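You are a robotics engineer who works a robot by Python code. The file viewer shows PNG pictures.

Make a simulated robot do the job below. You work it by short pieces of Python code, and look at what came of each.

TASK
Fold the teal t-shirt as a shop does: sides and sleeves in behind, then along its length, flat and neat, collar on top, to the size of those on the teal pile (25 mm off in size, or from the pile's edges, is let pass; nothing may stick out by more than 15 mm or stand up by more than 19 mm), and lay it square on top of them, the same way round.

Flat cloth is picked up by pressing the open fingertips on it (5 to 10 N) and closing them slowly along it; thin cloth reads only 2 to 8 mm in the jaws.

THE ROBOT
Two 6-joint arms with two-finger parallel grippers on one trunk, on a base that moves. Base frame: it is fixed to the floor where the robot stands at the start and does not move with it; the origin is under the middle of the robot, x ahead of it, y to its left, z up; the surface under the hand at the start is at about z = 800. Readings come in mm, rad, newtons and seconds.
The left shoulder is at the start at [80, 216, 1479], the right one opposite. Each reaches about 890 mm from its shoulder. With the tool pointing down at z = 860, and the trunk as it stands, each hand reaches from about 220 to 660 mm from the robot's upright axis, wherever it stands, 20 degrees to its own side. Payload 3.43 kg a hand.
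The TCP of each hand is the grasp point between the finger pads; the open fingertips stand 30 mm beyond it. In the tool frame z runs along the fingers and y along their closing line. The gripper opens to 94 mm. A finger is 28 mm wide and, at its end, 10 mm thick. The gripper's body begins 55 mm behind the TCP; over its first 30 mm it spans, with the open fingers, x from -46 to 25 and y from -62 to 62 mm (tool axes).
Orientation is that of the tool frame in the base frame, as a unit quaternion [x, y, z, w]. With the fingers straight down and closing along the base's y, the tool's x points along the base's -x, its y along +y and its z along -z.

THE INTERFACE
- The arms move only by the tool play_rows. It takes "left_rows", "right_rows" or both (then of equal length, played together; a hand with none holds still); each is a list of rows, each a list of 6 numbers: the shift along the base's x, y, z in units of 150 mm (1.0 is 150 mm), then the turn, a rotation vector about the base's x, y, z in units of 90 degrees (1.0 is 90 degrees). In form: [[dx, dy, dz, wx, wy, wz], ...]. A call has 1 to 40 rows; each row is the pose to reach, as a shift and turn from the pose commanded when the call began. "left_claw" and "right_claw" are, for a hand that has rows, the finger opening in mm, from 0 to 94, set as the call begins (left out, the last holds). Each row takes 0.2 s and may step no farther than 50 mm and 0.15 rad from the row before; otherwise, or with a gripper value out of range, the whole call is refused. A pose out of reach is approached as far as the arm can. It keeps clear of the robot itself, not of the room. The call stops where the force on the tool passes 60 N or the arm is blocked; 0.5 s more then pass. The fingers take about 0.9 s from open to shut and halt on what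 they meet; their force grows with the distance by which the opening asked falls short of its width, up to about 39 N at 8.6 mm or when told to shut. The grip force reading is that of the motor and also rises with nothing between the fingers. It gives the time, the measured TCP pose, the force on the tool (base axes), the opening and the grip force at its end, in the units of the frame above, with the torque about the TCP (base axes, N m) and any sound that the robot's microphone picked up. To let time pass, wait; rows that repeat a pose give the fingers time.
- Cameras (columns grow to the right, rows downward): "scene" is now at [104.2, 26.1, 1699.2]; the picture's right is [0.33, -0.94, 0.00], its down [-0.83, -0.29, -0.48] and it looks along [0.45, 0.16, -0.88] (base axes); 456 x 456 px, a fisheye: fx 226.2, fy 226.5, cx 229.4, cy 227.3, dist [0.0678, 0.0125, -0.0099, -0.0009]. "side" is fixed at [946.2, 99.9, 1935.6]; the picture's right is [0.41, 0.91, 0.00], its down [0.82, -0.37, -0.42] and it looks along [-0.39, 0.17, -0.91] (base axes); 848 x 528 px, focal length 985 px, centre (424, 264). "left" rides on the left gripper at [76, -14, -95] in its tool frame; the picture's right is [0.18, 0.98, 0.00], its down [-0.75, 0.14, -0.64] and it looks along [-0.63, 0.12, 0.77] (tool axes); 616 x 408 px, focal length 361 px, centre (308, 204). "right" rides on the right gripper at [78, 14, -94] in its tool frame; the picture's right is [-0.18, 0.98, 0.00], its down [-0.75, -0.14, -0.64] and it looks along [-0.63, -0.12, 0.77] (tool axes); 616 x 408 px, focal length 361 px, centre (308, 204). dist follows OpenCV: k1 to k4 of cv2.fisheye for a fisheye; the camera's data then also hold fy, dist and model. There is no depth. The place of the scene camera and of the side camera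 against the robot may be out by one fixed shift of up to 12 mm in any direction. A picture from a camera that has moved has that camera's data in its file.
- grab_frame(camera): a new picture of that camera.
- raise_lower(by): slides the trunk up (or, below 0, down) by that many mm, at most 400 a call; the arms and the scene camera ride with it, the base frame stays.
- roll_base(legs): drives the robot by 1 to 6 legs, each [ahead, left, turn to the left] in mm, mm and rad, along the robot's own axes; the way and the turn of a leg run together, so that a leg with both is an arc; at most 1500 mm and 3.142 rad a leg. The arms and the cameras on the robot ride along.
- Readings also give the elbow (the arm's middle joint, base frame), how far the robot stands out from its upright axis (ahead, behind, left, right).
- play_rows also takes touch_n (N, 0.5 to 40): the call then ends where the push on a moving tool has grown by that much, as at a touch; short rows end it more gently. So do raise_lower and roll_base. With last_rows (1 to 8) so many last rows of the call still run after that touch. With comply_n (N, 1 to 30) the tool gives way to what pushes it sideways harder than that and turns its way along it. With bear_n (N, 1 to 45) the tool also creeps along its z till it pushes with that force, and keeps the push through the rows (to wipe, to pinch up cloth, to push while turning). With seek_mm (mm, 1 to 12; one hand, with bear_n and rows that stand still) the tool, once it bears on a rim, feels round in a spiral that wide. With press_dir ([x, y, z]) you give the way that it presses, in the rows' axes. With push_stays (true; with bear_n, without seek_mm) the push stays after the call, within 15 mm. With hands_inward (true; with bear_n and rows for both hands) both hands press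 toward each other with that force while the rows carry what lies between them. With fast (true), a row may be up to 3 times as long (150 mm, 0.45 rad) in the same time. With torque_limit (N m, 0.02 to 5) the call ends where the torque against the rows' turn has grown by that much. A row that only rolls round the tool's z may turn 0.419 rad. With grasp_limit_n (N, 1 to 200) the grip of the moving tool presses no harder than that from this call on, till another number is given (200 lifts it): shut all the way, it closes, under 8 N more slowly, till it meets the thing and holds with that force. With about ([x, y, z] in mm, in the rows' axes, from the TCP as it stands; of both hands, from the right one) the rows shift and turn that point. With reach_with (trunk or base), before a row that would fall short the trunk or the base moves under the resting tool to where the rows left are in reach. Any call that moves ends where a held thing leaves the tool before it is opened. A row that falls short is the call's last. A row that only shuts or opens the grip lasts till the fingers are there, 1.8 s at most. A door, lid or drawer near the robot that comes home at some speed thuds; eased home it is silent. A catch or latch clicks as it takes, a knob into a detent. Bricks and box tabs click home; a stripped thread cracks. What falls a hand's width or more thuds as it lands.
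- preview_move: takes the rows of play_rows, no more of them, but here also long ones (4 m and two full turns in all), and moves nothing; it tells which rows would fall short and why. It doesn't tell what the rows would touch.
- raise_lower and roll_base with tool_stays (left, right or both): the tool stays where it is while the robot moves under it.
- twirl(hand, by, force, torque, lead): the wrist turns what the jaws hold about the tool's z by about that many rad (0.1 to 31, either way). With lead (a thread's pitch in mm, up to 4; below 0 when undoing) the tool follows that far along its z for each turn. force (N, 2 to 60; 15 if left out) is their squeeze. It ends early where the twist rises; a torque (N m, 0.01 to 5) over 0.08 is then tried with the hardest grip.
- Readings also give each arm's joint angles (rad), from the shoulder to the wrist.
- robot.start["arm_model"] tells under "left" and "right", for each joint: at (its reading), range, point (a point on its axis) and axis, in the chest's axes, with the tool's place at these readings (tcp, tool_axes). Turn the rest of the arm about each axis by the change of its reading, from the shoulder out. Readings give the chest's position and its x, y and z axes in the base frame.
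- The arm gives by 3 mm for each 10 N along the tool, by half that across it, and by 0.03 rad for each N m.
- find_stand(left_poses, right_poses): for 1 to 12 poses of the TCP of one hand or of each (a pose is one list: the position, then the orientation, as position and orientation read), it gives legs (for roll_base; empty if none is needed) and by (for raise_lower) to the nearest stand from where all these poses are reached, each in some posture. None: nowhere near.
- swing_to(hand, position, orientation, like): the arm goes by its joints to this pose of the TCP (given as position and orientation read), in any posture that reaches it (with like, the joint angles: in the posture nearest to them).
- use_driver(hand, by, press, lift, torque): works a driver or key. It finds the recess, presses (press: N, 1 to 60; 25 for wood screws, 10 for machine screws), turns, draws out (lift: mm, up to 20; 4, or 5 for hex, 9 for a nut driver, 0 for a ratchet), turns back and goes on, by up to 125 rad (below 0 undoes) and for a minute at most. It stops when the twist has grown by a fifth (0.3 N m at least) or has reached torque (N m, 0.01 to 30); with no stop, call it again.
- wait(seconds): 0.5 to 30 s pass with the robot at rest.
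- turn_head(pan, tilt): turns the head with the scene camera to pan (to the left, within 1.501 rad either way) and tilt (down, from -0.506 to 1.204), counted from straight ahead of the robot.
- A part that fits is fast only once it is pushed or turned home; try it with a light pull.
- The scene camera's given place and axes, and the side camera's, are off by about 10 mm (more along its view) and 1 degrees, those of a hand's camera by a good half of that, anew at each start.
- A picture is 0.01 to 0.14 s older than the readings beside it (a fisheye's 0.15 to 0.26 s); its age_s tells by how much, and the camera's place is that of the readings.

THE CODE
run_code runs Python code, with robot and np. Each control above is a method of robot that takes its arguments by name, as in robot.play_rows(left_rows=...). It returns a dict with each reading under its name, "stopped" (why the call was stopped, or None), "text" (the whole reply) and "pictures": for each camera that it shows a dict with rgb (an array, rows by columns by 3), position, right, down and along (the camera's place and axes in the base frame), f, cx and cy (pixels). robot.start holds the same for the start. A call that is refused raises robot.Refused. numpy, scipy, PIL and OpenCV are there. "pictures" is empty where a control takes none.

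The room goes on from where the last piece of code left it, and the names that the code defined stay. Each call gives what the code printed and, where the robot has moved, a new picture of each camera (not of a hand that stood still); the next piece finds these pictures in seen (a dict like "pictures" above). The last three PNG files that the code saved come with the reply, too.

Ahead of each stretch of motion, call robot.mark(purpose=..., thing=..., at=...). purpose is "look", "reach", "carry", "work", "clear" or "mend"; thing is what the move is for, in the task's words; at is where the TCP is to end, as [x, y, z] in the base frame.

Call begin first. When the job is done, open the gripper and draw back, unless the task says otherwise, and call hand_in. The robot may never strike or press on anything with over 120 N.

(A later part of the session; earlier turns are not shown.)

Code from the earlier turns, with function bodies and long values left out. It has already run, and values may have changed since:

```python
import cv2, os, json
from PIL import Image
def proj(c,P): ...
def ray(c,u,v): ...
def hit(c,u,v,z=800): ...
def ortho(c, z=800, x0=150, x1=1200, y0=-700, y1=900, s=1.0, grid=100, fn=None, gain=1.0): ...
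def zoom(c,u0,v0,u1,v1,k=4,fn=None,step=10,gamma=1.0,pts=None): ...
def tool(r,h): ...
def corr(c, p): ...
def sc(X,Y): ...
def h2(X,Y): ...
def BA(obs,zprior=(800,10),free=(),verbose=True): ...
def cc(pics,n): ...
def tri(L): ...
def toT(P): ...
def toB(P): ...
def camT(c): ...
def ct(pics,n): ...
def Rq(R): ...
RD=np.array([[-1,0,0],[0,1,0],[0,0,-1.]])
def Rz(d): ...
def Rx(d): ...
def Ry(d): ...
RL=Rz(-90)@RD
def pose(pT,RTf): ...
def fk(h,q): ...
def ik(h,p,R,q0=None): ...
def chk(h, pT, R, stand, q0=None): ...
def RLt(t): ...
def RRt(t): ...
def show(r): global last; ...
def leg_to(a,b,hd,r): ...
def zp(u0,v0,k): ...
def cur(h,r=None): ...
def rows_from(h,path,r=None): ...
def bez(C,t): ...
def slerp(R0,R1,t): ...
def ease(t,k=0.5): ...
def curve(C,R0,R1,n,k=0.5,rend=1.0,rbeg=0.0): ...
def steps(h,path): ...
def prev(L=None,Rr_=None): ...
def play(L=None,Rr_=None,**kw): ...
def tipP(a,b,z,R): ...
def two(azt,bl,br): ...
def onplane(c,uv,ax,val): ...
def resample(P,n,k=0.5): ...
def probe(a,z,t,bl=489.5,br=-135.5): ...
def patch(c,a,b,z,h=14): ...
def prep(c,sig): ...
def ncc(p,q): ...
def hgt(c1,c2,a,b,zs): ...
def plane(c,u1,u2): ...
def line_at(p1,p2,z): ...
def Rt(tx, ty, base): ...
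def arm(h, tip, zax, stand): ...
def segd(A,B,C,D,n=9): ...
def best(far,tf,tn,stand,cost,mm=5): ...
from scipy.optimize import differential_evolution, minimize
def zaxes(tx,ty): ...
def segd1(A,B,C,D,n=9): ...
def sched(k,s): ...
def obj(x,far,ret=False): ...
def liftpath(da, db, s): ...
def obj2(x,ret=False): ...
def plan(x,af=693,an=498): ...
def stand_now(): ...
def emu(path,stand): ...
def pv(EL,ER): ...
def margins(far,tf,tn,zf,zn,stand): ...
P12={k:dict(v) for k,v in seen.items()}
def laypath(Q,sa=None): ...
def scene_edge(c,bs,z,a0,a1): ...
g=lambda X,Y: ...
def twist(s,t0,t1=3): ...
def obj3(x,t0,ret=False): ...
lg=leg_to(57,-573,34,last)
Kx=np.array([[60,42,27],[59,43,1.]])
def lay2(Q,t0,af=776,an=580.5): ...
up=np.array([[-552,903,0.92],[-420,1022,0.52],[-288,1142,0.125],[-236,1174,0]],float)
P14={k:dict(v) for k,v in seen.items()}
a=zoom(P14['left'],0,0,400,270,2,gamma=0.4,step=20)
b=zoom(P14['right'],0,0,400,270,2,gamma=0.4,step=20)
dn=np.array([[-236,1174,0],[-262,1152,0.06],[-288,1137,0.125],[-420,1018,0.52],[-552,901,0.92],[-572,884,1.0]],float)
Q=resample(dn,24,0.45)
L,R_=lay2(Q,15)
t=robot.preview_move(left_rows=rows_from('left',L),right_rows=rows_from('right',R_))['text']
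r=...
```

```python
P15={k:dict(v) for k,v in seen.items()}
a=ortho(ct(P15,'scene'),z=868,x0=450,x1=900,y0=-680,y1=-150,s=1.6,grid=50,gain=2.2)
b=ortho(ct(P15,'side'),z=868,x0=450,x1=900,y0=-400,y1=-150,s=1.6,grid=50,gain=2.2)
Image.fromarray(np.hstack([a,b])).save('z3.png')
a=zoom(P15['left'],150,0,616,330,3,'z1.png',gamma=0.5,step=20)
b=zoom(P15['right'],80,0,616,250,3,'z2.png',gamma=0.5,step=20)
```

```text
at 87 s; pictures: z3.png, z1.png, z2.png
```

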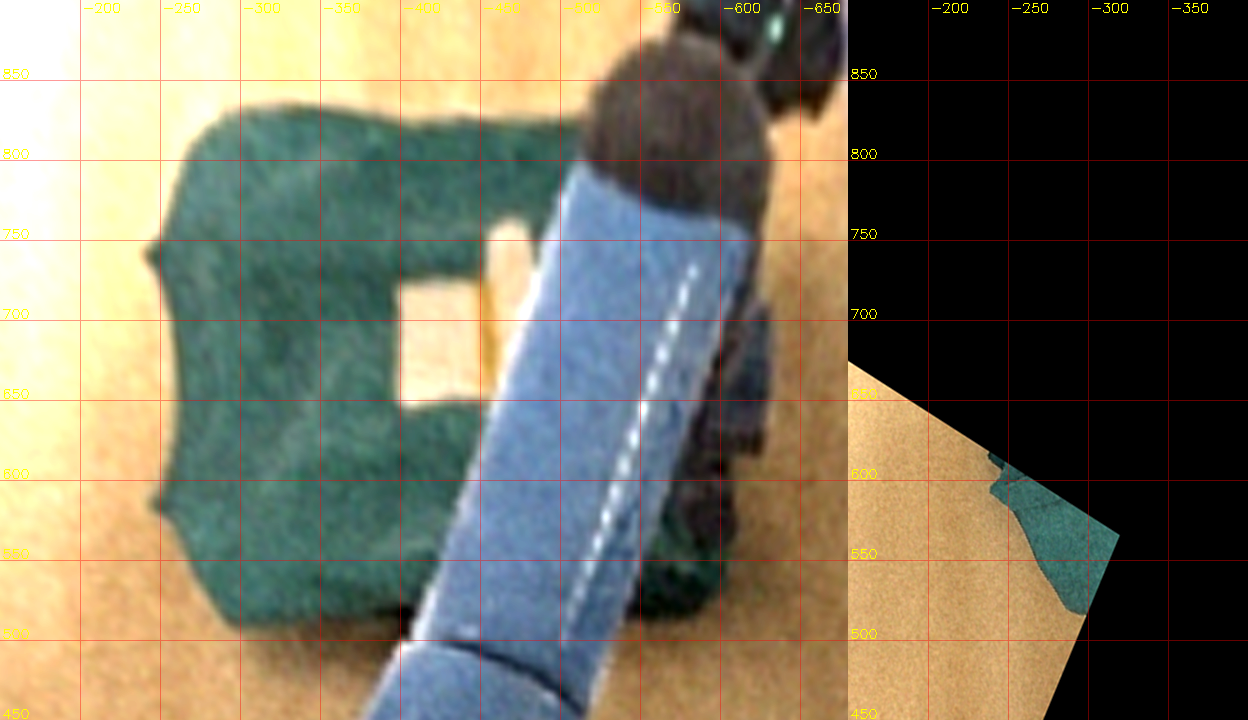

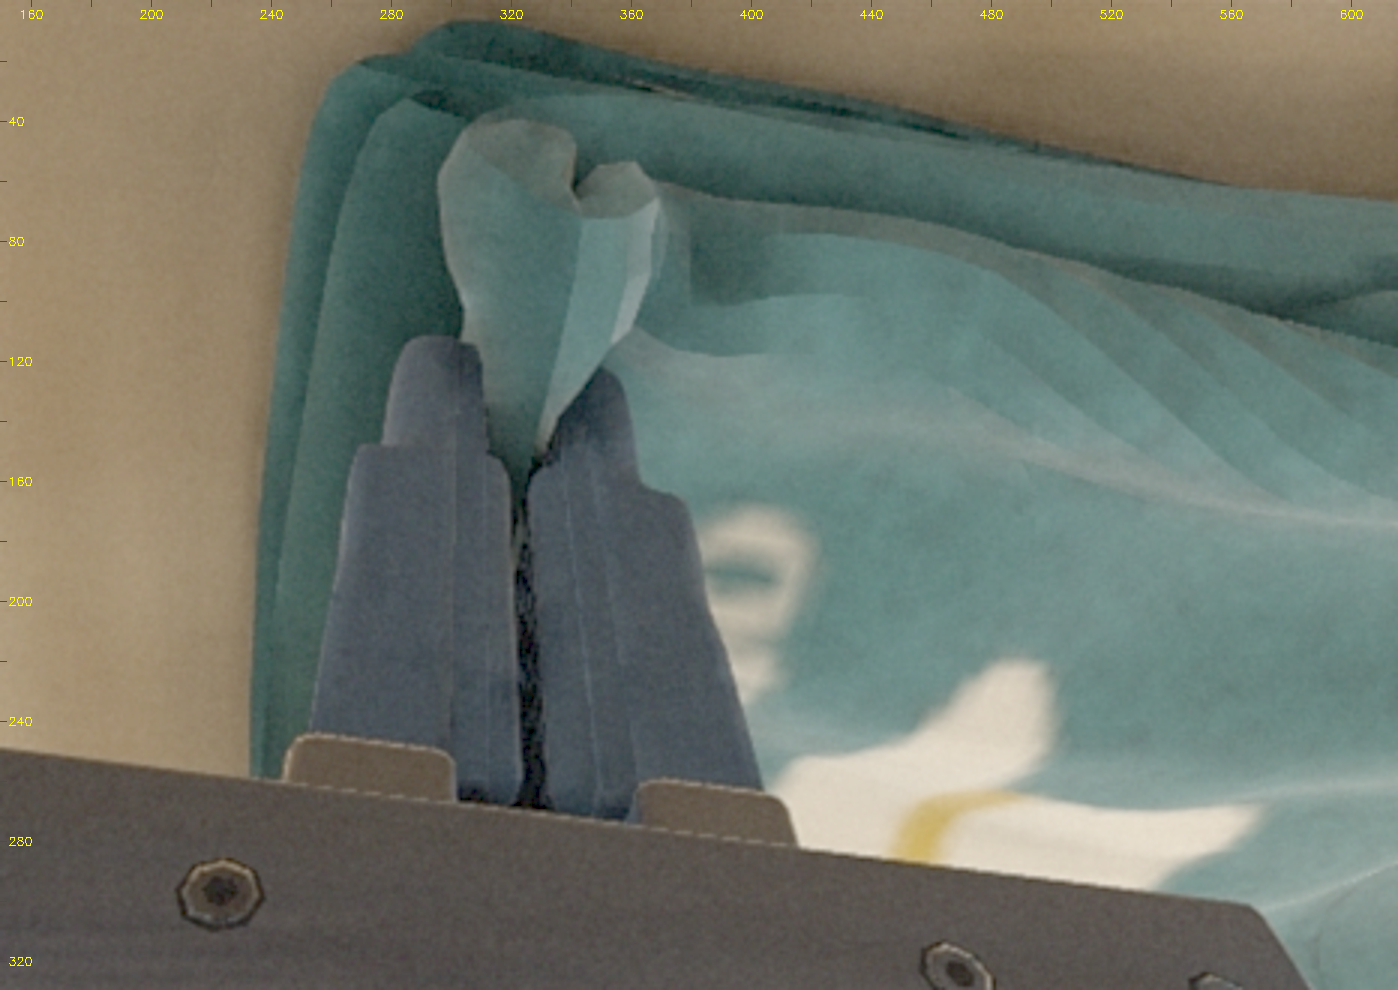

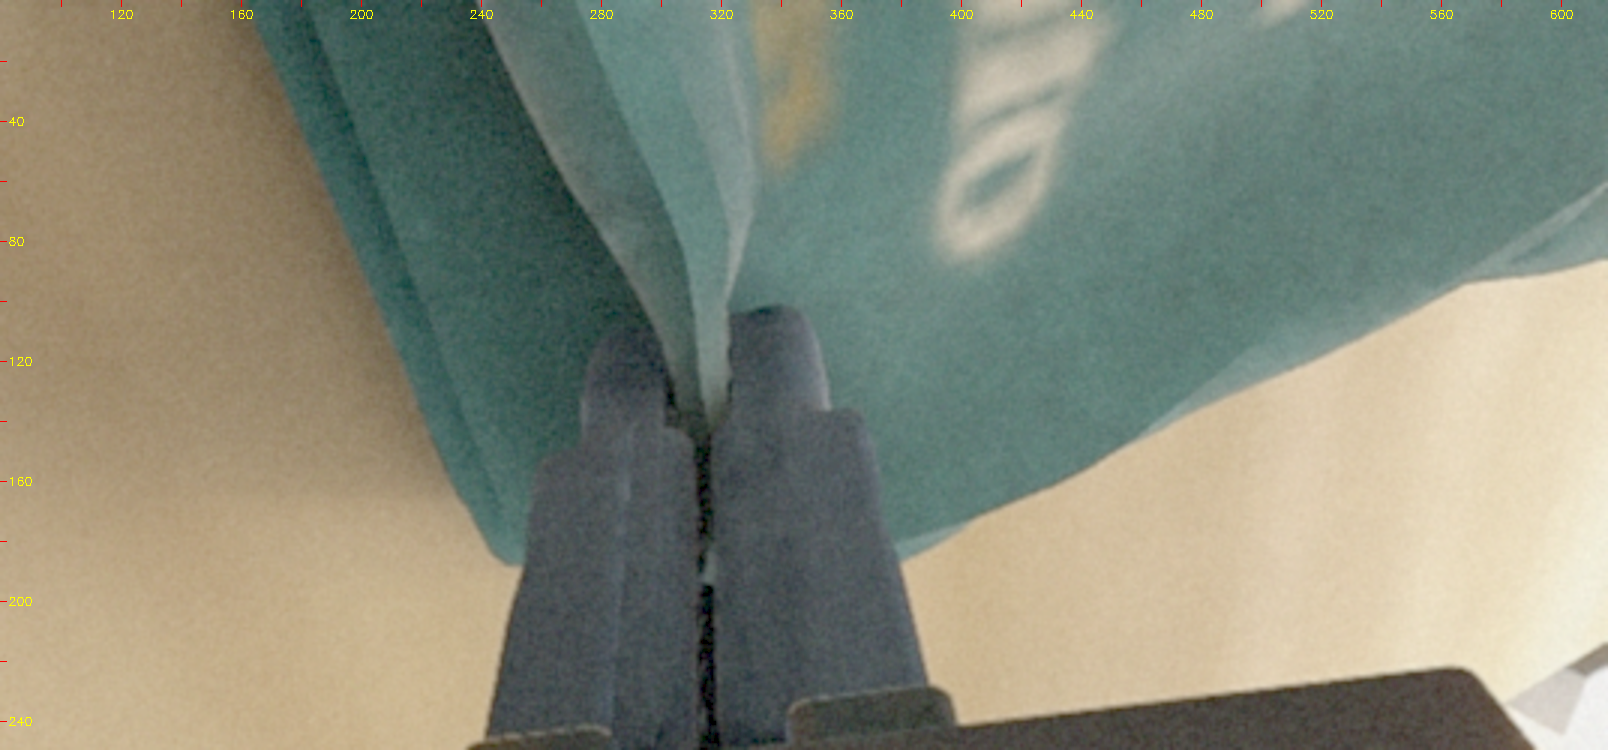

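```python
l=ct(P15,'left'); rr=ct(P15,'right'); s=ct(P15,'scene')
for uv in [(345,31),(400,37),(480,50),(560,61),(614,66)]:
    print('hem near edge',uv,[hit(l,*uv,z).round() for z in (850,860)])
for uv in [(380,62),(450,72),(520,90),(614,115)]:
    print('top near edge',uv,[hit(l,*uv,z).round() for z in (870,885)])
for uv in [(400,173),(470,140),(560,96),(614,86)]:
    print('far edge',uv,[hit(rr,*uv,z).round() for z in (860,875)])
zoom(P15['scene'],118,170,238,275,10,'z1.png',gamma=0.5)
import importlib
for m in ['numba','torch','jax','taichi','mujoco']: print(m,importlib.util.find_spec(m) is not None)
print(os.cpu_count())
```

```text
hem near edge (345, 31) [array([ 545., -565.,  850.]), array([ 542., -567.,  860.])]
hem near edge (400, 37) [array([ 543., -542.,  850.]), array([ 540., -545.,  860.])]
hem near edge (480, 50) [array([ 542., -506.,  850.]), array([ 539., -512.,  860.])]
hem near edge (560, 61) [array([ 540., -469.,  850.]), array([ 537., -477.,  860.])]
hem near edge (614, 66) [array([ 537., -444.,  850.]), array([ 535., -453.,  860.])]
top near edge (380, 62) [array([ 547., -553.,  870.]), array([ 542., -557.,  885.])]
top near edge (450, 72) [array([ 546., -524.,  870.]), array([ 541., -532.,  885.])]
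top near edge (520, 90) [array([ 548., -493.,  870.]), array([ 543., -504.,  885.])]
top near edge (614, 115) [array([ 551., -447.,  870.]), array([ 545., -462.,  885.])]
far edge (400, 173) [array([ 830., -514.,  860.]), array([ 818., -525.,  875.])]
far edge (470, 140) [array([ 830., -460.,  860.]), array([ 818., -477.,  875.])]
far edge (560, 96) [array([ 827., -381.,  860.]), array([ 815., -406.,  875.])]
far edge (614, 86) [array([ 840., -320.,  860.]), array([ 827., -351.,  875.])]
numba False
torch False
jax False
taichi False
mujoco True
2
at 87 s; pictures: z1.png
```

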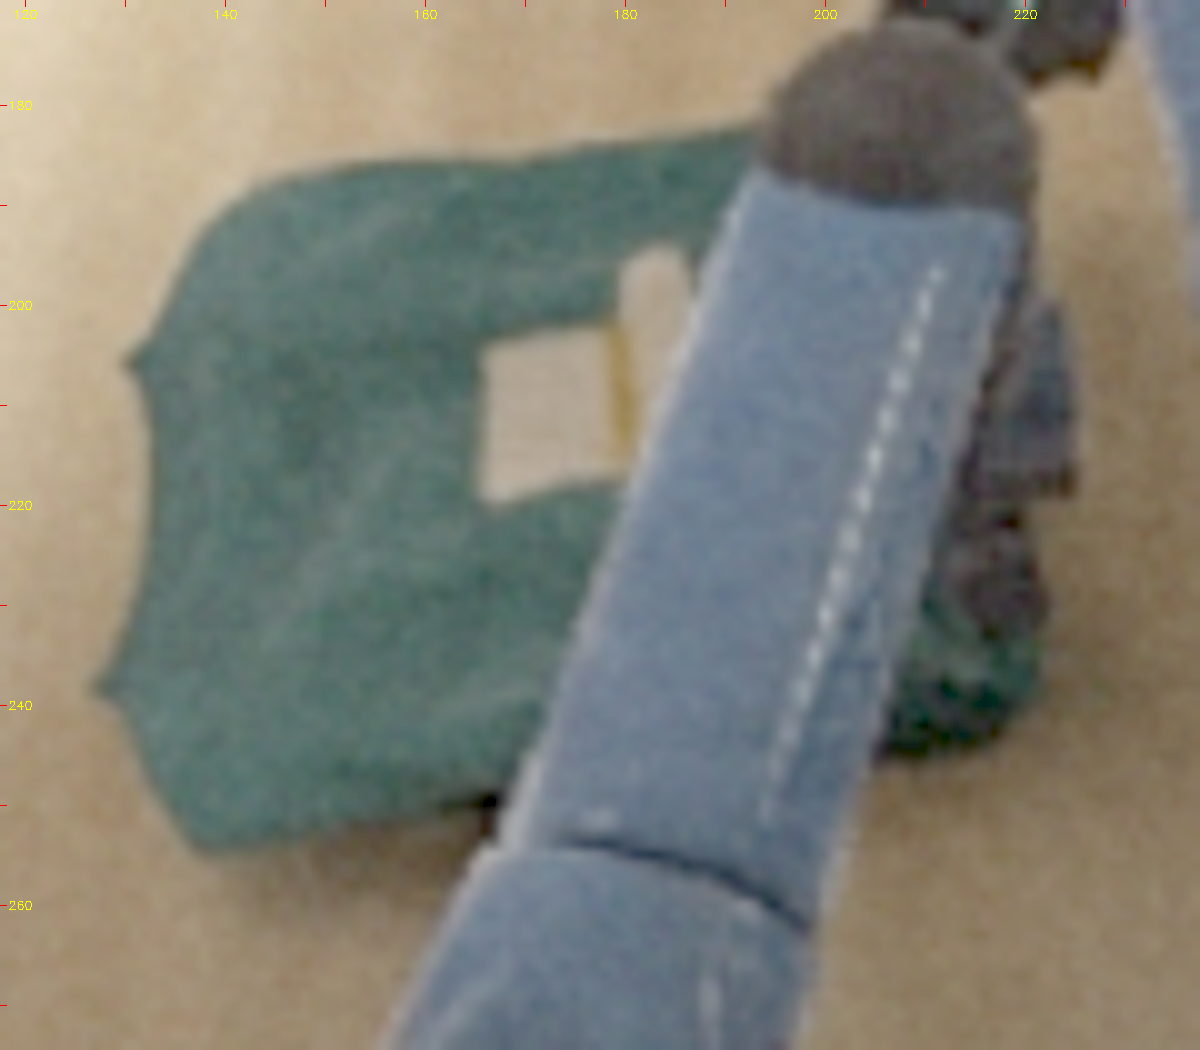

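```python
Rf=Rt(27,-3,RD); Rn=Rt(1,3,RD)
R_=[tipP(776,b,884,Rf) for b in (-578,-586,-592)]; L=[tipP(580,b,884,Rn) for b in (-578,-586,-592)]
rel=[(-593,884),(-594,885),(-596,886),(-602,888),(-606,898),(-606,918),(-598,942),(-580,962)]
R2=[tipP(776,b,z,Rf) for b,z in rel]; L2=[tipP(580,b,z,Rn) for b,z in rel]
t=robot.preview_move(left_rows=rows_from('left',L+L2),right_rows=rows_from('right',R_+R2))['text']; print(t)
if 'every row' in t:
    robot.mark(purpose='mend',thing='teal t-shirt, too wide at the shoulders: set down to refold',at=list(toB(R2[-1][0])))
    r=play(L,R_); r=play(L2,R2,left_claw=36,right_claw=36)
```

```text
left hand would fall short: row 3, 4, 5, 6, 7, 8, 9, 10 (row 3: the arm would meet the robot's body; short by 3.0 mm and 0.0 rad; another posture of the arm reaches the last pose; with reach_with the robot looks for a place from which the rows are in reach)
at 88 s; pictures: scene, side
```

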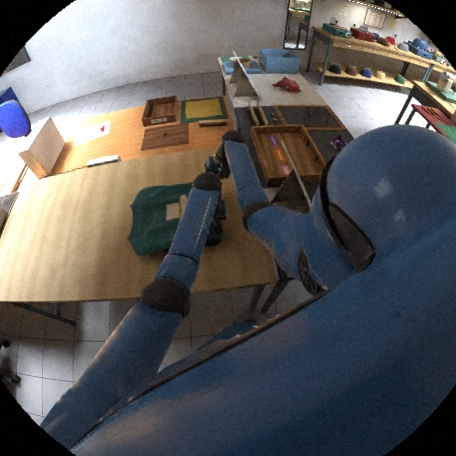

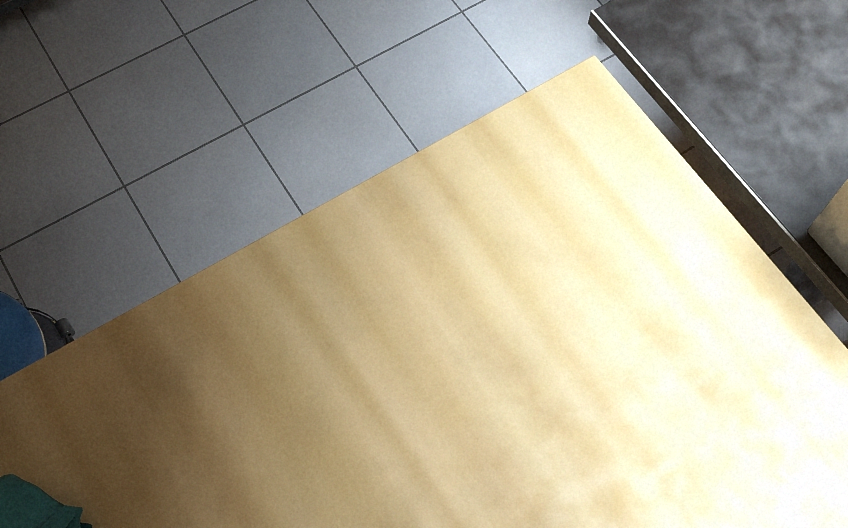

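```python
robot.mark(purpose='mend',thing='teal t-shirt, too wide at the shoulders: set down to refold',at=list(toB([776,-590,990])))
s_=stand_now(); r=robot.roll_base(legs=[leg_to(s_[0],s_[1]-20,s_[3],last)]); show(r)
pl,Rl=cur('left'); pr,Rr=cur('right')
rel=[(0,0),(-1,1),(-2,2),(-4,5),(-5,15),(-3,35),(6,60),(24,82)]
L2=[(pl+[0,b,z],Rl) for b,z in rel]; R2=[(pr+[0,b*2 if b<0 else b,z],Rr) for b,z in rel]
t=robot.preview_move(left_rows=rows_from('left',L2),right_rows=rows_from('right',R2))['text']; print(t)
if 'every row' in t: r=play(L2,R2,left_claw=36,right_claw=36)
```

```text
t 89.0 stopped None
left T [ 578.4 -594.7  914.9] zax [ 0.05  0.02 -1.  ] F [0.2 1.9 1.4] gap 7.0 grip 20.5 q [-0.923, 0.829, 0.0, 0.817, -0.031, -1.604, 0.349]
right T [ 777.4 -607.9  911.4] zax [-0.05  0.45 -0.89] F [ 0.1 -0.5 -1.5] gap 6.5 grip 21.4 q [0.483, 0.63, 0.0, 1.103, 0.476, -1.726, 0.159]
base T [  45.5 -613.2] head 32.57 chest z 1350.0
every row is in reach
t 91.7 stopped None
left T [ 578.4 -569.2  996.9] zax [ 0.05  0.02 -1.  ] F [ 0.9  0.4 -1.2] gap 36.0 grip 0.0 q [-0.887, 0.829, 0.0, 1.077, -0.033, -1.862, 0.304]
right T [ 777.3 -582.3  993.2] zax [-0.05  0.45 -0.89] F [-0.7 -1.5 -2. ] gap 36.4 grip 0.1 q [0.442, 0.682, 0.0, 1.272, 0.501, -1.902, 0.302]
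base T [  45.4 -613. ] head 32.57 chest z 1350.0
at 92 s; pictures: scene, right, left, side
```

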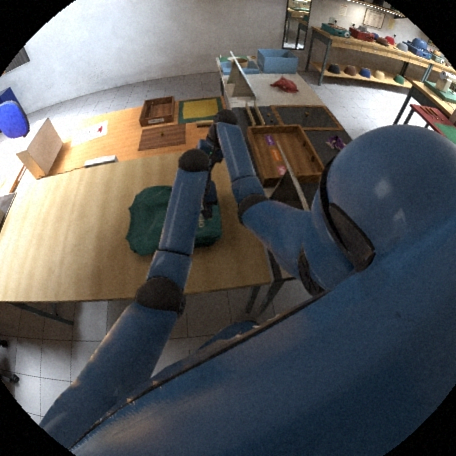

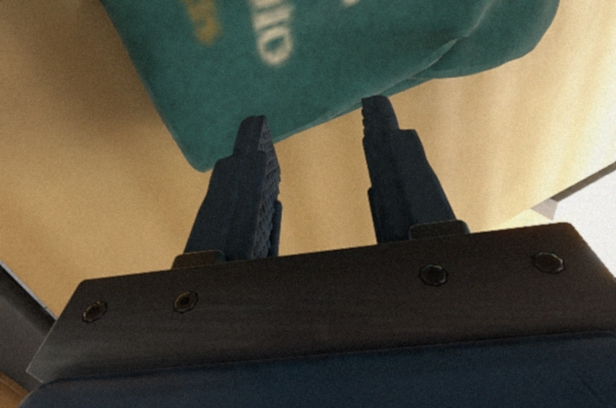

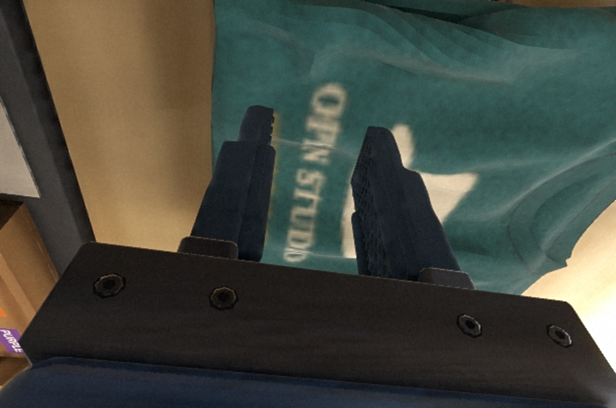

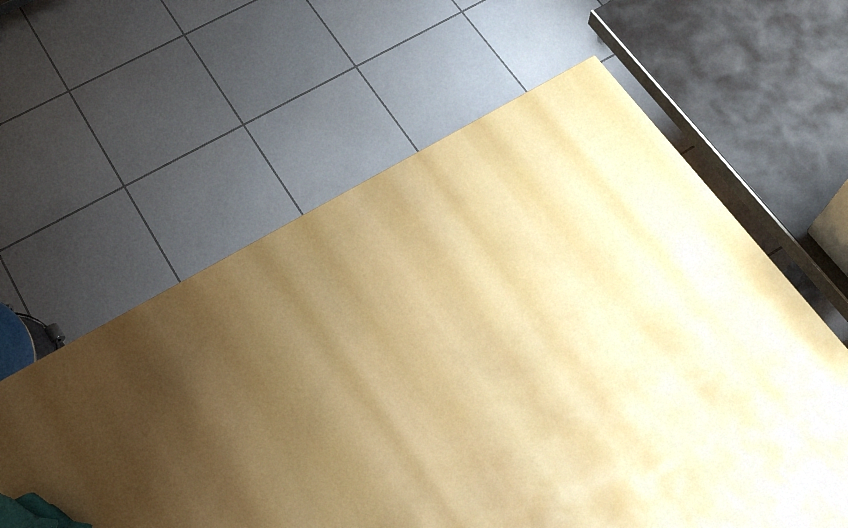

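```python
P16={k:dict(v) for k,v in seen.items()}
a=ortho(ct(P16,'scene'),z=862,x0=450,x1=900,y0=-680,y1=-150,s=1.6,grid=50,gain=2.2)
b=ortho(ct(P16,'side'),z=862,x0=450,x1=900,y0=-400,y1=-150,s=1.6,grid=50,gain=2.2)
Image.fromarray(np.hstack([a,b])).save('z1.png')
print('far peak',[hit(ct(P16,'left'),570,261,z).round() for z in (855,862)])
def margins(far,tf,tn,zf,zn,stand):
    near='right' if far=='left' else 'left'
    mf,Ef,Wf,Sf=arm(far,tf,zf,stand); mn,En,Wn,Sn=arm(near,tn,zn,stand)
    Hf=tf-100*zf; Hn=tn-100*zn
    d=np.minimum.reduce([segd1(Ef,Wf,En,Wn)-88,segd1(Ef,Wf,Wn,Hn)-95,segd1(Wf,Hf,Wn,Hn)-140,segd1(Wf,Hf,En,Wn)-95])
    rf=np.linalg.norm(Wf-Sf,axis=1); rn=np.linalg.norm(Wn-Sn,axis=1)
    return np.minimum(mf,665-rf),np.minimum(mn,665-rn),d
def obj4(x,ret=False):
    a,b,hd,db,tx,ty,db2,tx2=x; stand=(a,b,1350,hd)
    B=np.array([-280,-280,-280+db/2,-280+db,-280+db+db2/2,-280+db+db2]); Zz=np.array([855,910,960,1040,925,812]); TXx=np.array([0,0,tx/2,tx,(tx+tx2)/2,tx2]); TYy=np.array([0,0,ty/2,ty,ty/2,0])
    m=margins('right',np.c_[0*B+755,B,Zz],np.c_[0*B+585,B,Zz],zaxes(TXx,0*TYy),zaxes(TXx,TYy),stand)
    pen=sum((np.clip(10-k,0,None)**2).sum() for k in m)*0.02
    if ret: return [k.round() for k in m],pen
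    return pen+(ty/10)**2+0.3*((db2-180)/60)**2+0.1*((tx2-15)/10)**2+0.05*((tx-40)/10)**2+0.05*((hd-32)/10)**2
B4=[(0,165),(-600,-200),(15,60),(-50,200),(0,60),(0,25),(0,220),(0,40)]
s_=minimize(lambda y:obj4(y*10),np.array([89,-443,32,60,40,5,100,20])/10,bounds=np.array(B4)/10,method='L-BFGS-B'); x4=s_.x*10; print(s_.fun,x4.round(),obj4(x4,True))
```

```text
far peak [array([ 746., -258.,  855.]), array([ 739., -268.,  862.])]
Traceback (most recent call last):
  File "code64", line 22, in <lambda>
    s_=minimize(lambda y:obj4(y*10),np.array([89,-443,32,60,40,5,100,20])/10,bounds=np.array(B4)/10,method='L-BFGS-B'); x4=s_.x*10; print(s_.fun,x4.round(),obj4(x4,True))
                         ~~~~^^^^^^
  File "code64", line 17, in obj4
    m=margins('right',np.c_[0*B+755,B,Zz],np.c_[0*B+585,B,Zz],zaxes(TXx,0*TYy),zaxes(TXx,TYy),stand)
  File "code64", line 9, in margins
    mf,Ef,Wf,Sf=arm(far,tf,zf,stand); mn,En,Wn,Sn=arm(near,tn,zn,stand)
                ~~~^^^^^^^^^^^^^^^^^
  File "code36", line 12, in arm
    rc=np.clip(r,100,L1+L2-.1); sl=np.arctan2(d[:,2],D)
                     ~~^~~
ValueError: setting an array element with a sequence. The requested array has an inhomogeneous shape after 3 dimensions. The detected shape was (8, 2, 3) + inhomogeneous part.
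at 92 s; pictures: z1.png
```

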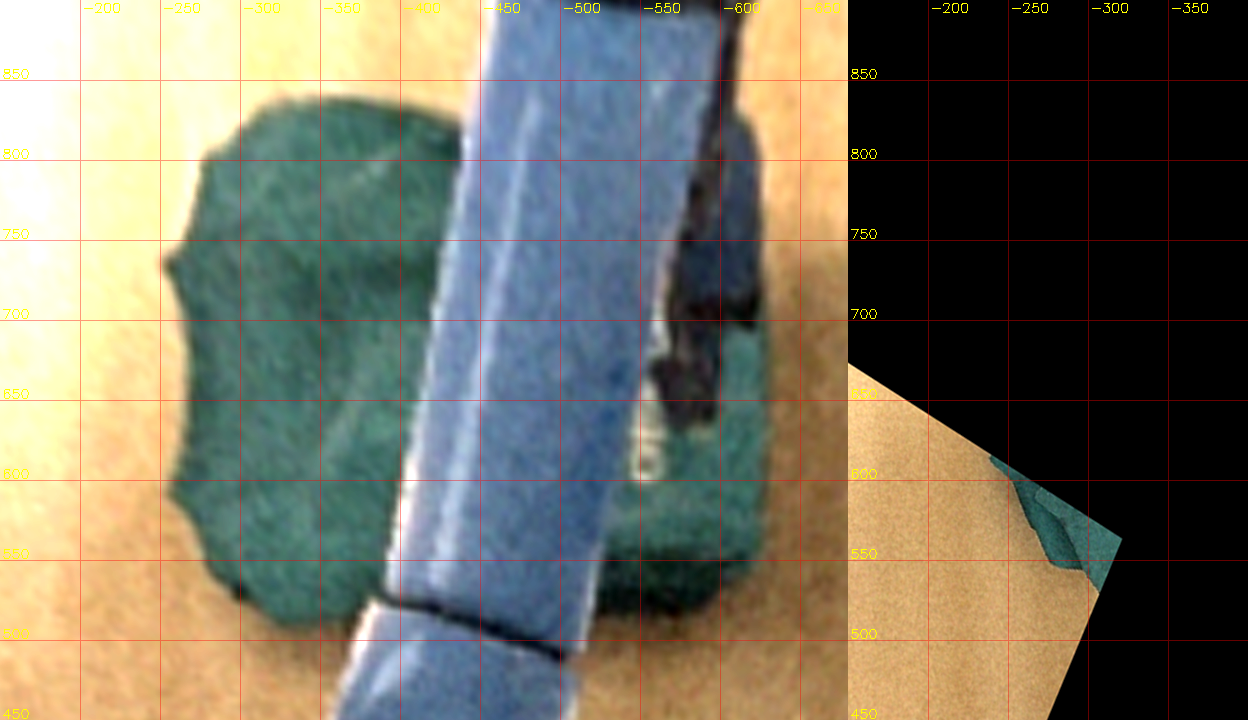

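```python
L2=319.81; L1=364.26
s_=minimize(lambda y:obj4(y*10),np.array([89,-443,32,60,40,5,100,20])/10,bounds=np.array(B4)/10,method='L-BFGS-B'); x4=s_.x*10; print(s_.fun,x4.round(),obj4(x4,True))
S4=(x4[0],x4[1],1350,x4[2])
def RLx(tx,ty=0): return Rt(tx,ty,RL)
a,b,hd,db,tx,ty,db2,tx2=x4
B=np.array([-280,-280,-280,-280+db/2,-280+db,-280+db+db2/2,-280+db+db2]); Zz=np.array([920,850,910,960,1040,925,812]); TXx=np.array([0,0,0,tx/2,tx,(tx+tx2)/2,tx2]); TYy=np.array([0,0,0,ty/2,ty,ty/2,0])
EL=emu([tipP(585,B[i],Zz[i],RLx(TXx[i],TYy[i])) for i in range(7)],S4); ER=emu([tipP(751,B[i],Zz[i],RLx(TXx[i])) for i in range(7)],S4)
pl,Rl=cur('left'); pr,Rr=cur('right')
EL=[((pl+EL[0][0])/2,slerp(Rl,EL[0][1],.5))]+EL; ER=[((pr+ER[0][0])/2,slerp(Rr,ER[0][1],.5))]+ER
print(robot.preview_move(left_rows=rows_from('left',EL),right_rows=rows_from('right',ER))['text'])
```

```text
0.4246718090927829 [ 156. -600.   52.  -32.   55.    1.  152.   20.] ([array([41., 10., 29., 62., 90., 10.]), array([45., 19., 10., 10., 48., 10.]), array([27., 27., 20., 15., 17., 30.])], 0.0034255849884602353)
left hand would fall short: row 6, 7 (row 6: the arm would meet the robot's body; short by 44.0 mm and 0.314 rad; another posture of the arm reaches the last pose; with reach_with the robot looks for a place from which the rows are in reach)
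at 92 s; pictures: scene, side
```

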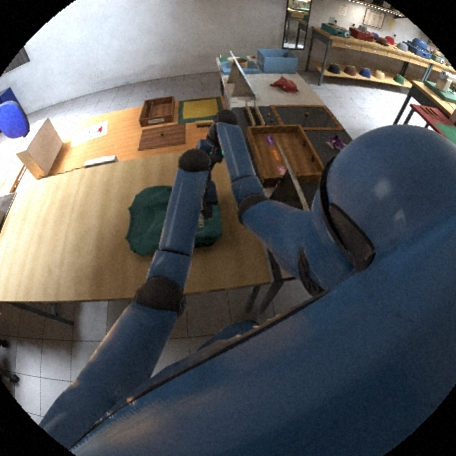

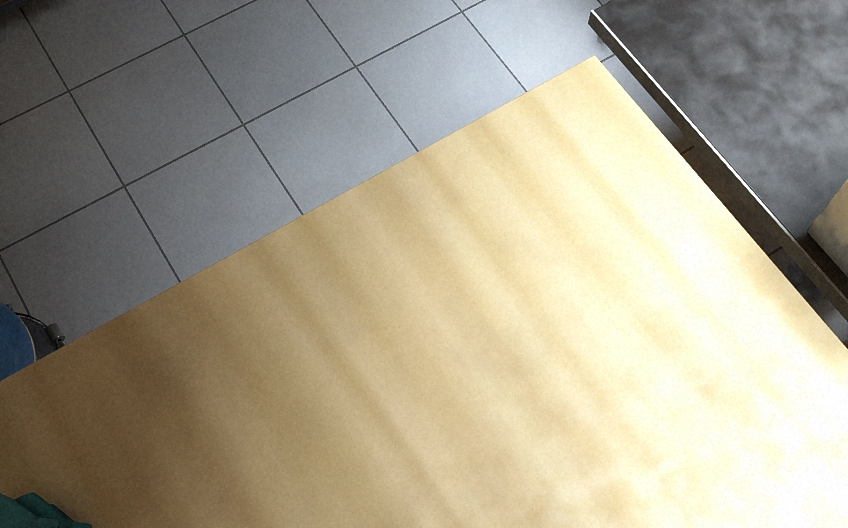

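```python
def pvs(stand,poses,an=585,af=751):
    EL=emu([tipP(an,b,z,RLx(tx,ty)) for b,z,tx,ty in poses],stand); ER=emu([tipP(af,b,z,RLx(tx)) for b,z,tx,ty in poses],stand)
    pl,Rl=cur('left'); pr,Rr=cur('right')
    EL=[((pl+EL[0][0])/2,slerp(Rl,EL[0][1],.5))]+EL; ER=[((pr+ER[0][0])/2,slerp(Rr,ER[0][1],.5))]+ER
    return robot.preview_move(left_rows=rows_from('left',EL),right_rows=rows_from('right',ER))['text'][:260]
for stand in [(95,-450,1350,32),(110,-470,1350,36),(80,-470,1350,33)]:
    for endb,endt in [(-150,30),(-100,35)]:
        print(stand,endb,pvs(stand,[(-280,920,0,0),(-280,850,0,0),(-270,910,10,0),(-240,970,25,3),(-200,1020,40,5),((endb-200)/2,915,35,0),(endb,815,endt,0)]))
```

```text
(95, -450, 1350, 32) -150 left hand would fall short: row 5, 6 (row 5: joint 5 at its end (1 is at the shoulder); short by 9.0 mm and 0.035 rad; another posture of the arm reaches the last pose; with reach_with the robot looks for a place from which the rows are in reach)
(95, -450, 1350, 32) -100 left hand would fall short: row 5, 6 (row 5: joint 5 at its end (1 is at the shoulder); short by 9.0 mm and 0.035 rad; another posture of the arm reaches the last pose; with reach_with the robot looks for a place from which the rows are in reach)
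(110, -470, 1350, 36) -150 every row is in reach
(110, -470, 1350, 36) -100 every row is in reach
(80, -470, 1350, 33) -150 every row is in reach
(80, -470, 1350, 33) -100 right hand would fall short: row 8 (row 8: the arm is stretched; short by 26.0 mm and 0.0 rad; the last pose is in reach with the trunk moved by -500.0 mm; with reach_with the robot looks for a place from which the rows are in reach)
at 92 s; pictures: scene, side
```

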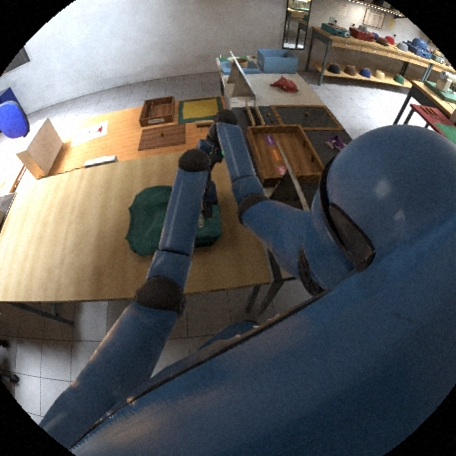

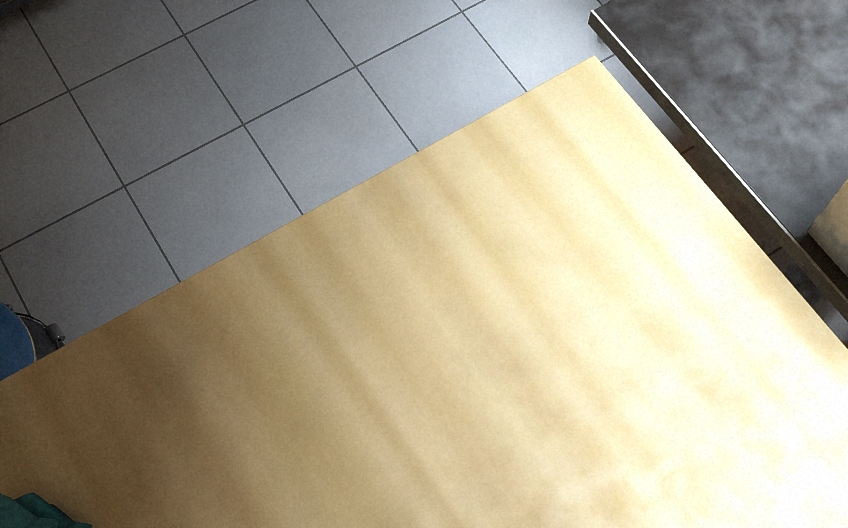

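```python
robot.mark(purpose='mend',thing='teal t-shirt, collar: to draw the length fold open',at=list(toB([751,-280,885])))
r=robot.roll_base(legs=[leg_to(102,-468,36,last)]); show(r)
pl,Rl=cur('left'); pr,Rr=cur('right')
L=curve([pl,[585,-300,1000],[585,-278,925]],Rl,RL,14,k=0.5)
R_=curve([pr,[765,-300,1000],[751,-278,925]],Rr,RL,14,k=0.5)
print(steps('left',L),steps('right',R_))
t=robot.preview_move(left_rows=rows_from('left',L),right_rows=rows_from('right',R_))['text']; print(t)
if 'every row' in t and r['stopped'] is None: r=play(L,R_,left_claw=38,right_claw=38)
```

```text
t 94.2 stopped None
left T [ 632.  -390.5  996.6] zax [ 0.05  0.02 -1.  ] F [ 0.1 -0.1 -0.7] gap 36.0 grip 0.0 q [-0.887, 0.829, 0.0, 1.077, -0.033, -1.862, 0.305]
right T [ 831.3 -391.6  992.9] zax [-0.08  0.45 -0.89] F [-0.3 -0.5 -0.6] gap 36.4 grip 0.1 q [0.442, 0.681, 0.0, 1.271, 0.501, -1.901, 0.302]
base T [  98.9 -463.6] head 35.95 chest z 1350.0
[13.322  0.117] [14.807  0.12 ]
every row is in reach
t 97.6 stopped None
left T [ 585.3 -279.6  925. ] zax [-0. -0. -1.] F [-0.8  0.   0.8] gap 39.0 grip 0.0 q [-0.696, 0.6, 0.0, 1.269, 0.002, -1.873, -1.506]
right T [ 750.7 -279.6  925.3] zax [ 0. -0. -1.] F [-0.4 -0.9  0.8] gap 36.4 grip 0.0 q [0.033, 0.616, 0.0, 1.243, -0.002, -1.859, 2.164]
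base T [  98.9 -463.6] head 35.95 chest z 1350.1
at 98 s; pictures: scene, right, left, side
```

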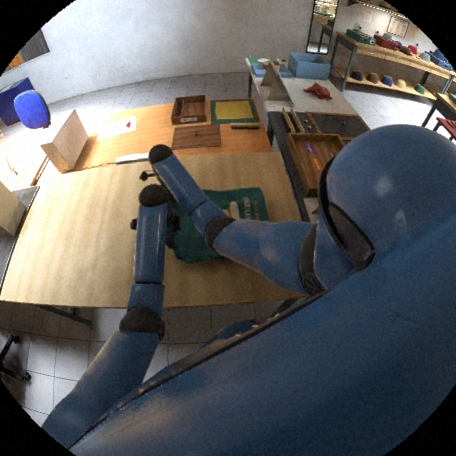

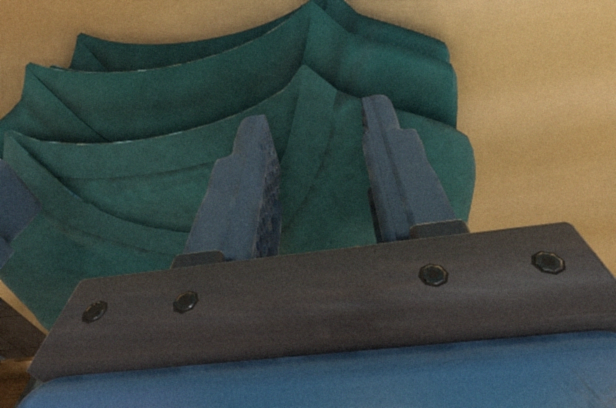

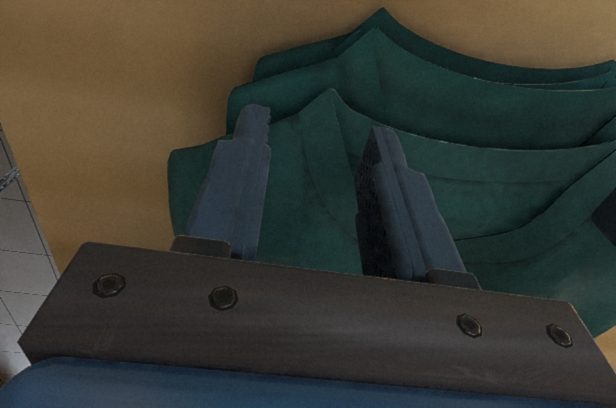

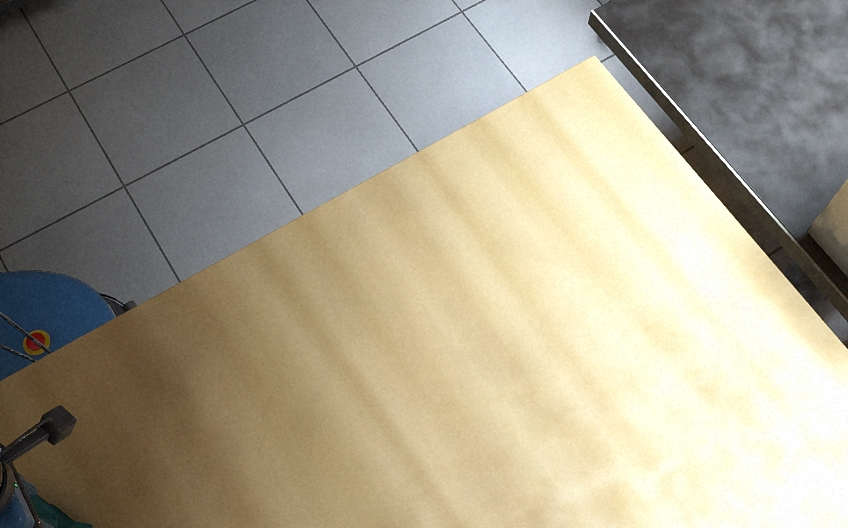

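```python
P17={k:dict(v) for k,v in seen.items()}
l=ct(P17,'left'); rr=ct(P17,'right')
print('near peak',tri([(l,(332,88)),(rr,(9,131))])); print('pile top near peak',tri([(l,(377,28)),(rr,(29,64))])); print('pile low near peak',tri([(l,(382,8)),(rr,(80,33))]))
a=ortho(l,z=853,x0=490,x1=670,y0=-380,y1=-210,s=4,grid=20,gain=2.3); b=ortho(rr,z=853,x0=670,x1=850,y0=-380,y1=-210,s=4,grid=20,gain=2.0)
Image.fromarray(np.hstack([a,b])).save('z1.png')
```

```text
near peak (array([ 591.711, -268.118,  857.9  ]), [array([-0.5,  2.3]), array([-0.8, -2.1])])
pile top near peak (array([ 608.694, -243.346,  838.616]), [array([-0.6,  2.2]), array([-1., -2.])])
pile low near peak (array([ 617.171, -241.198,  798.051]), [array([-0.2,  0.8]), array([-0.3, -0.8])])
at 98 s; pictures: z1.png
```

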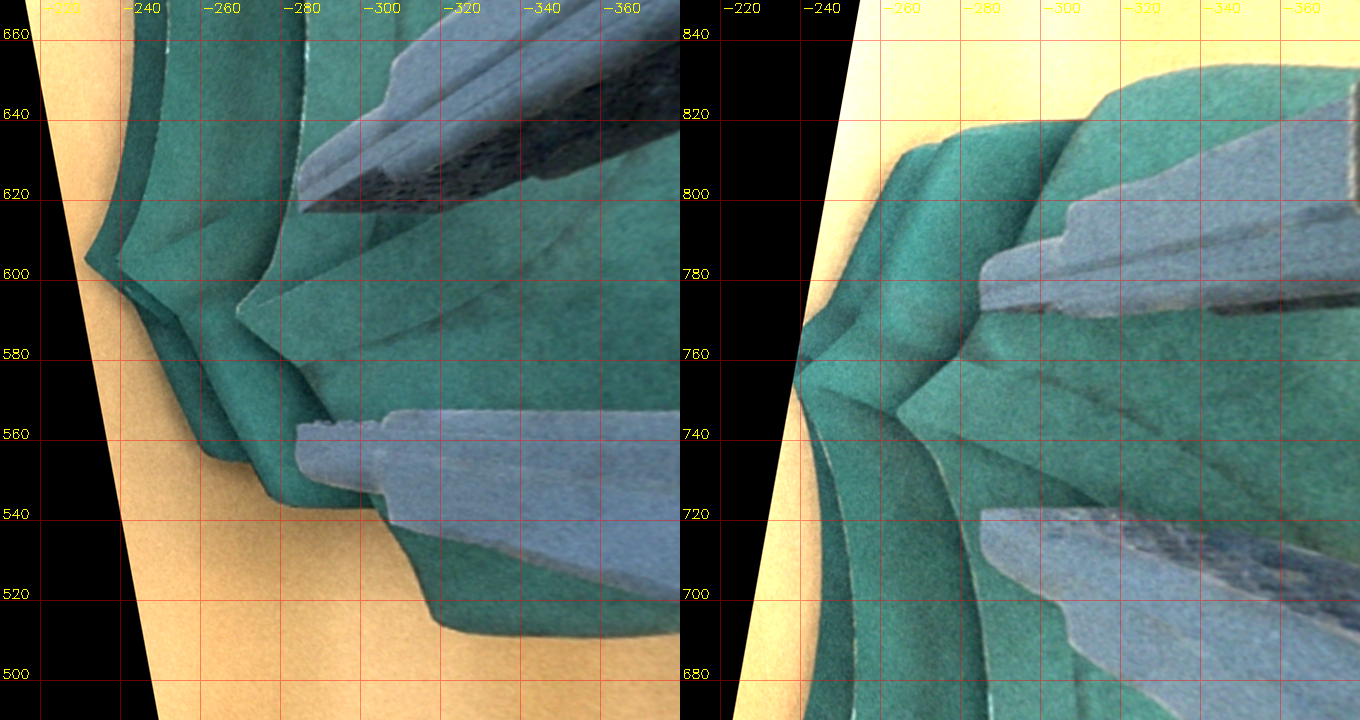

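```python
L=[(np.array([590,-288,z]),RL) for z in (912,898,888,883,881,881,881,881)]
R_=[(np.array([749,-286,z]),RL) for z in (912,898,888,883,881,881,881,881)]
t=robot.preview_move(left_rows=rows_from('left',L),right_rows=rows_from('right',R_))['text']; print(t)
if 'every row' in t:
    robot.mark(purpose='mend',thing='teal t-shirt, collar: to draw the length fold open',at=list(toB([749,-286,878])))
    r=play(L,R_,bear_n=6); print(r.get('left_mean force'),r.get('right_mean force'))
```

```text
every row is in reach
t 99.4 stopped None
left T [ 588.4 -288.2  890.3] zax [-0. -0. -1.] F [-1.3 -0.2  6.9] gap 37.9 grip 0.0 q [-0.71, 0.602, 0.0, 1.152, 0.003, -1.758, -1.492]
right T [ 748.8 -285.7  891.2] zax [ 0.01 -0.01 -1.  ] F [ 1.1 -0.3  5. ] gap 36.4 grip 0.1 q [0.04, 0.592, 0.0, 1.175, -0.007, -1.766, 2.159]
base T [  98.9 -463.6] head 35.95 chest z 1349.9
[-0.93, -0.15, 8.13] [0.36, -0.73, 9.21]
at 99 s; pictures: scene, right, left, side
```

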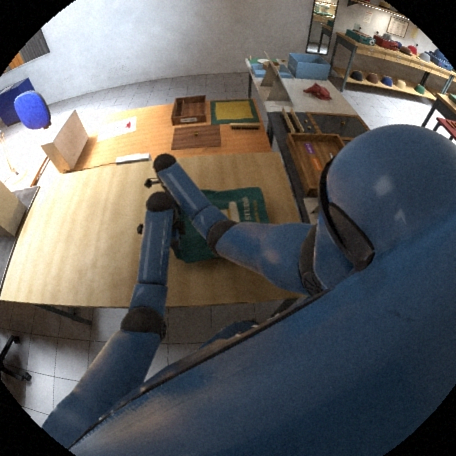

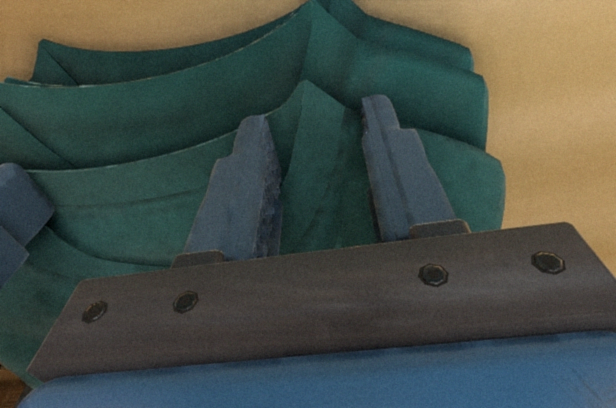

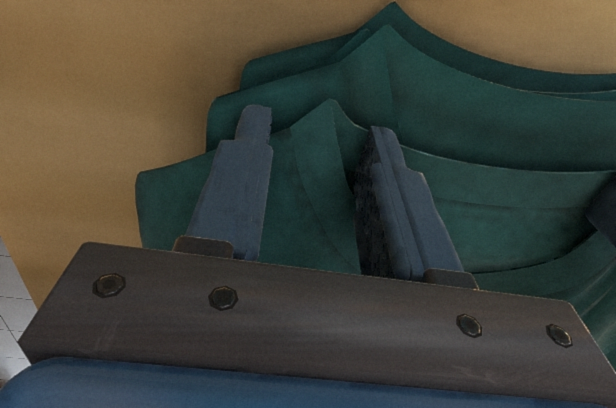

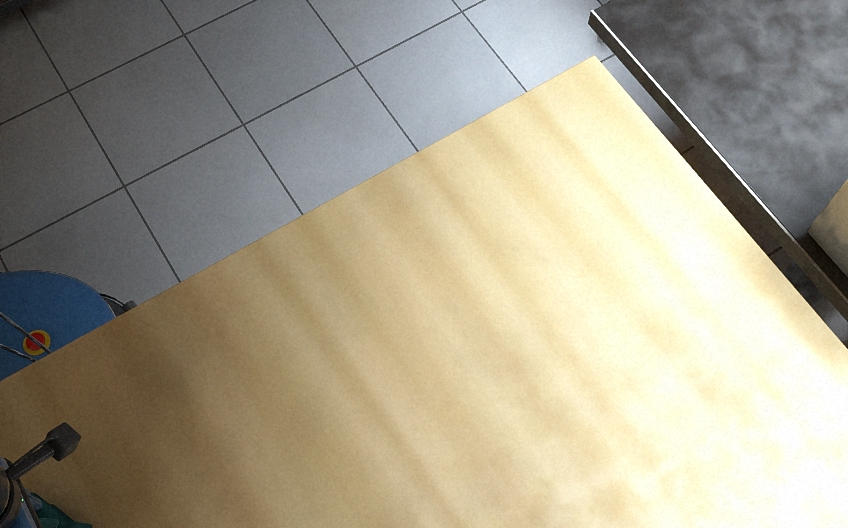

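```python
ds=(1,3,5,6,7,7,7,7)
rl=[list(toB([d/150,0,0]))+[0,0,0] for d in ds]; rr_=[list(toB([-d/150,0,0]))+[0,0,0] for d in ds]
t=robot.preview_move(left_rows=rl,right_rows=rr_)['text']; print(t)
if 'every row' in t:
    r=robot.play_rows(left_rows=rl,right_rows=rr_,left_claw=0,right_claw=0,bear_n=6,grasp_limit_n=25); show(r)
```

```text
every row is in reach
t 101.8 stopped None
left T [ 596.5 -287.9  890.4] zax [ 0. -0. -1.] F [-1.1  1.5  6.7] gap 3.0 grip 39.2 q [-0.71, 0.625, 0.0, 1.115, 0.002, -1.737, -1.492]
right T [ 742.4 -285.3  891.1] zax [ 0.  0. -1.] F [3.  0.9 4.3] gap 2.9 grip 24.1 q [0.037, 0.571, 0.0, 1.21, 0.002, -1.78, 2.164]
base T [  98.9 -463.6] head 35.95 chest z 1350.1
at 102 s; pictures: scene, right, left, side
```

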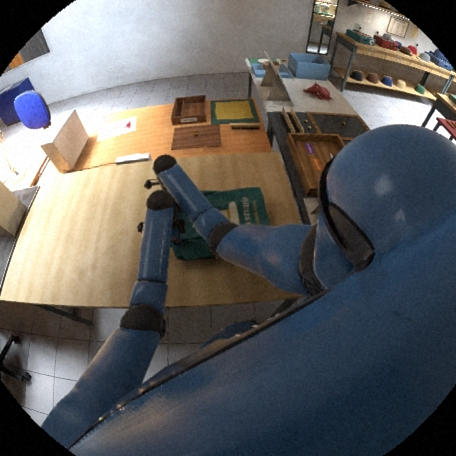

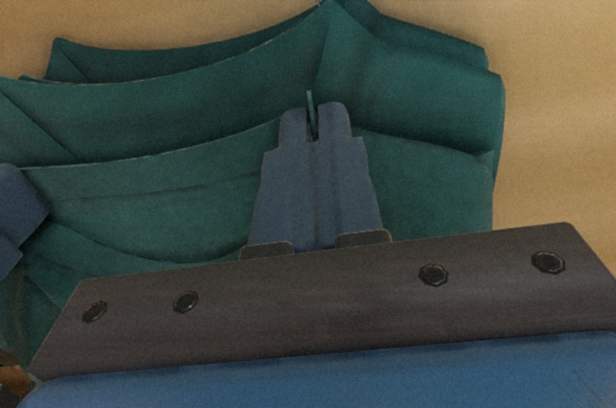

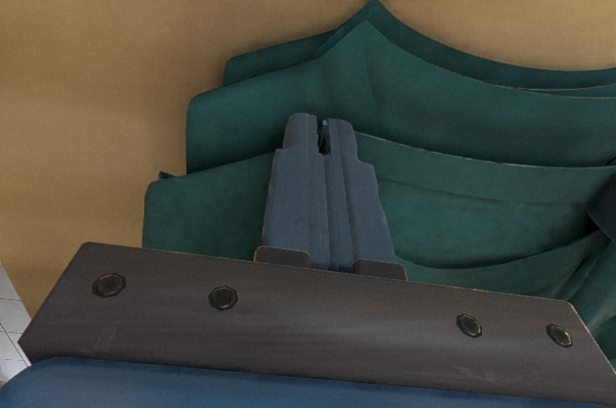

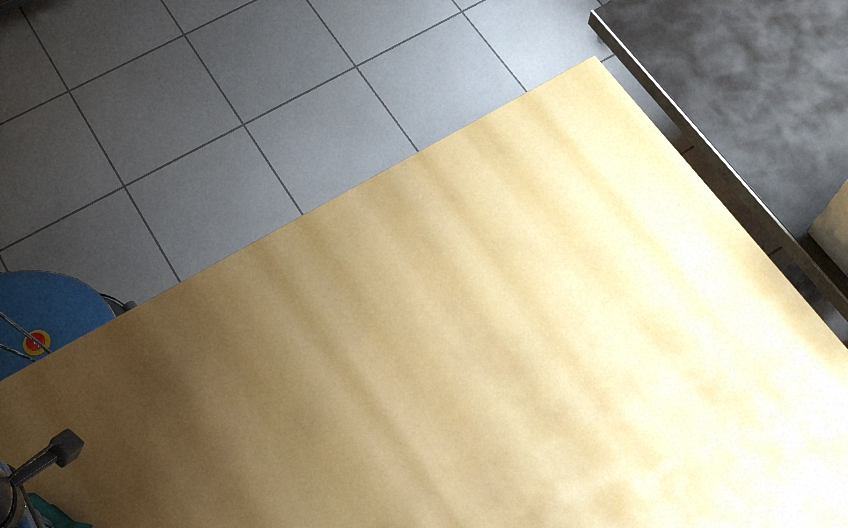

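```python
P18={k:dict(v) for k,v in seen.items()}
l=ct(P18,'left'); rr=ct(P18,'right')
a=ortho(l,z=863,x0=490,x1=670,y0=-400,y1=-210,s=4,grid=20,gain=2.3); b=ortho(rr,z=863,x0=670,x1=850,y0=-400,y1=-210,s=4,grid=20,gain=2.0)
Image.fromarray(np.hstack([a,b])).save('z1.png')
zoom(P16['left'],190,0,616,310,3,'z2.png',gamma=0.55,step=20)
```

```text
at 102 s; pictures: z1.png, z2.png
```

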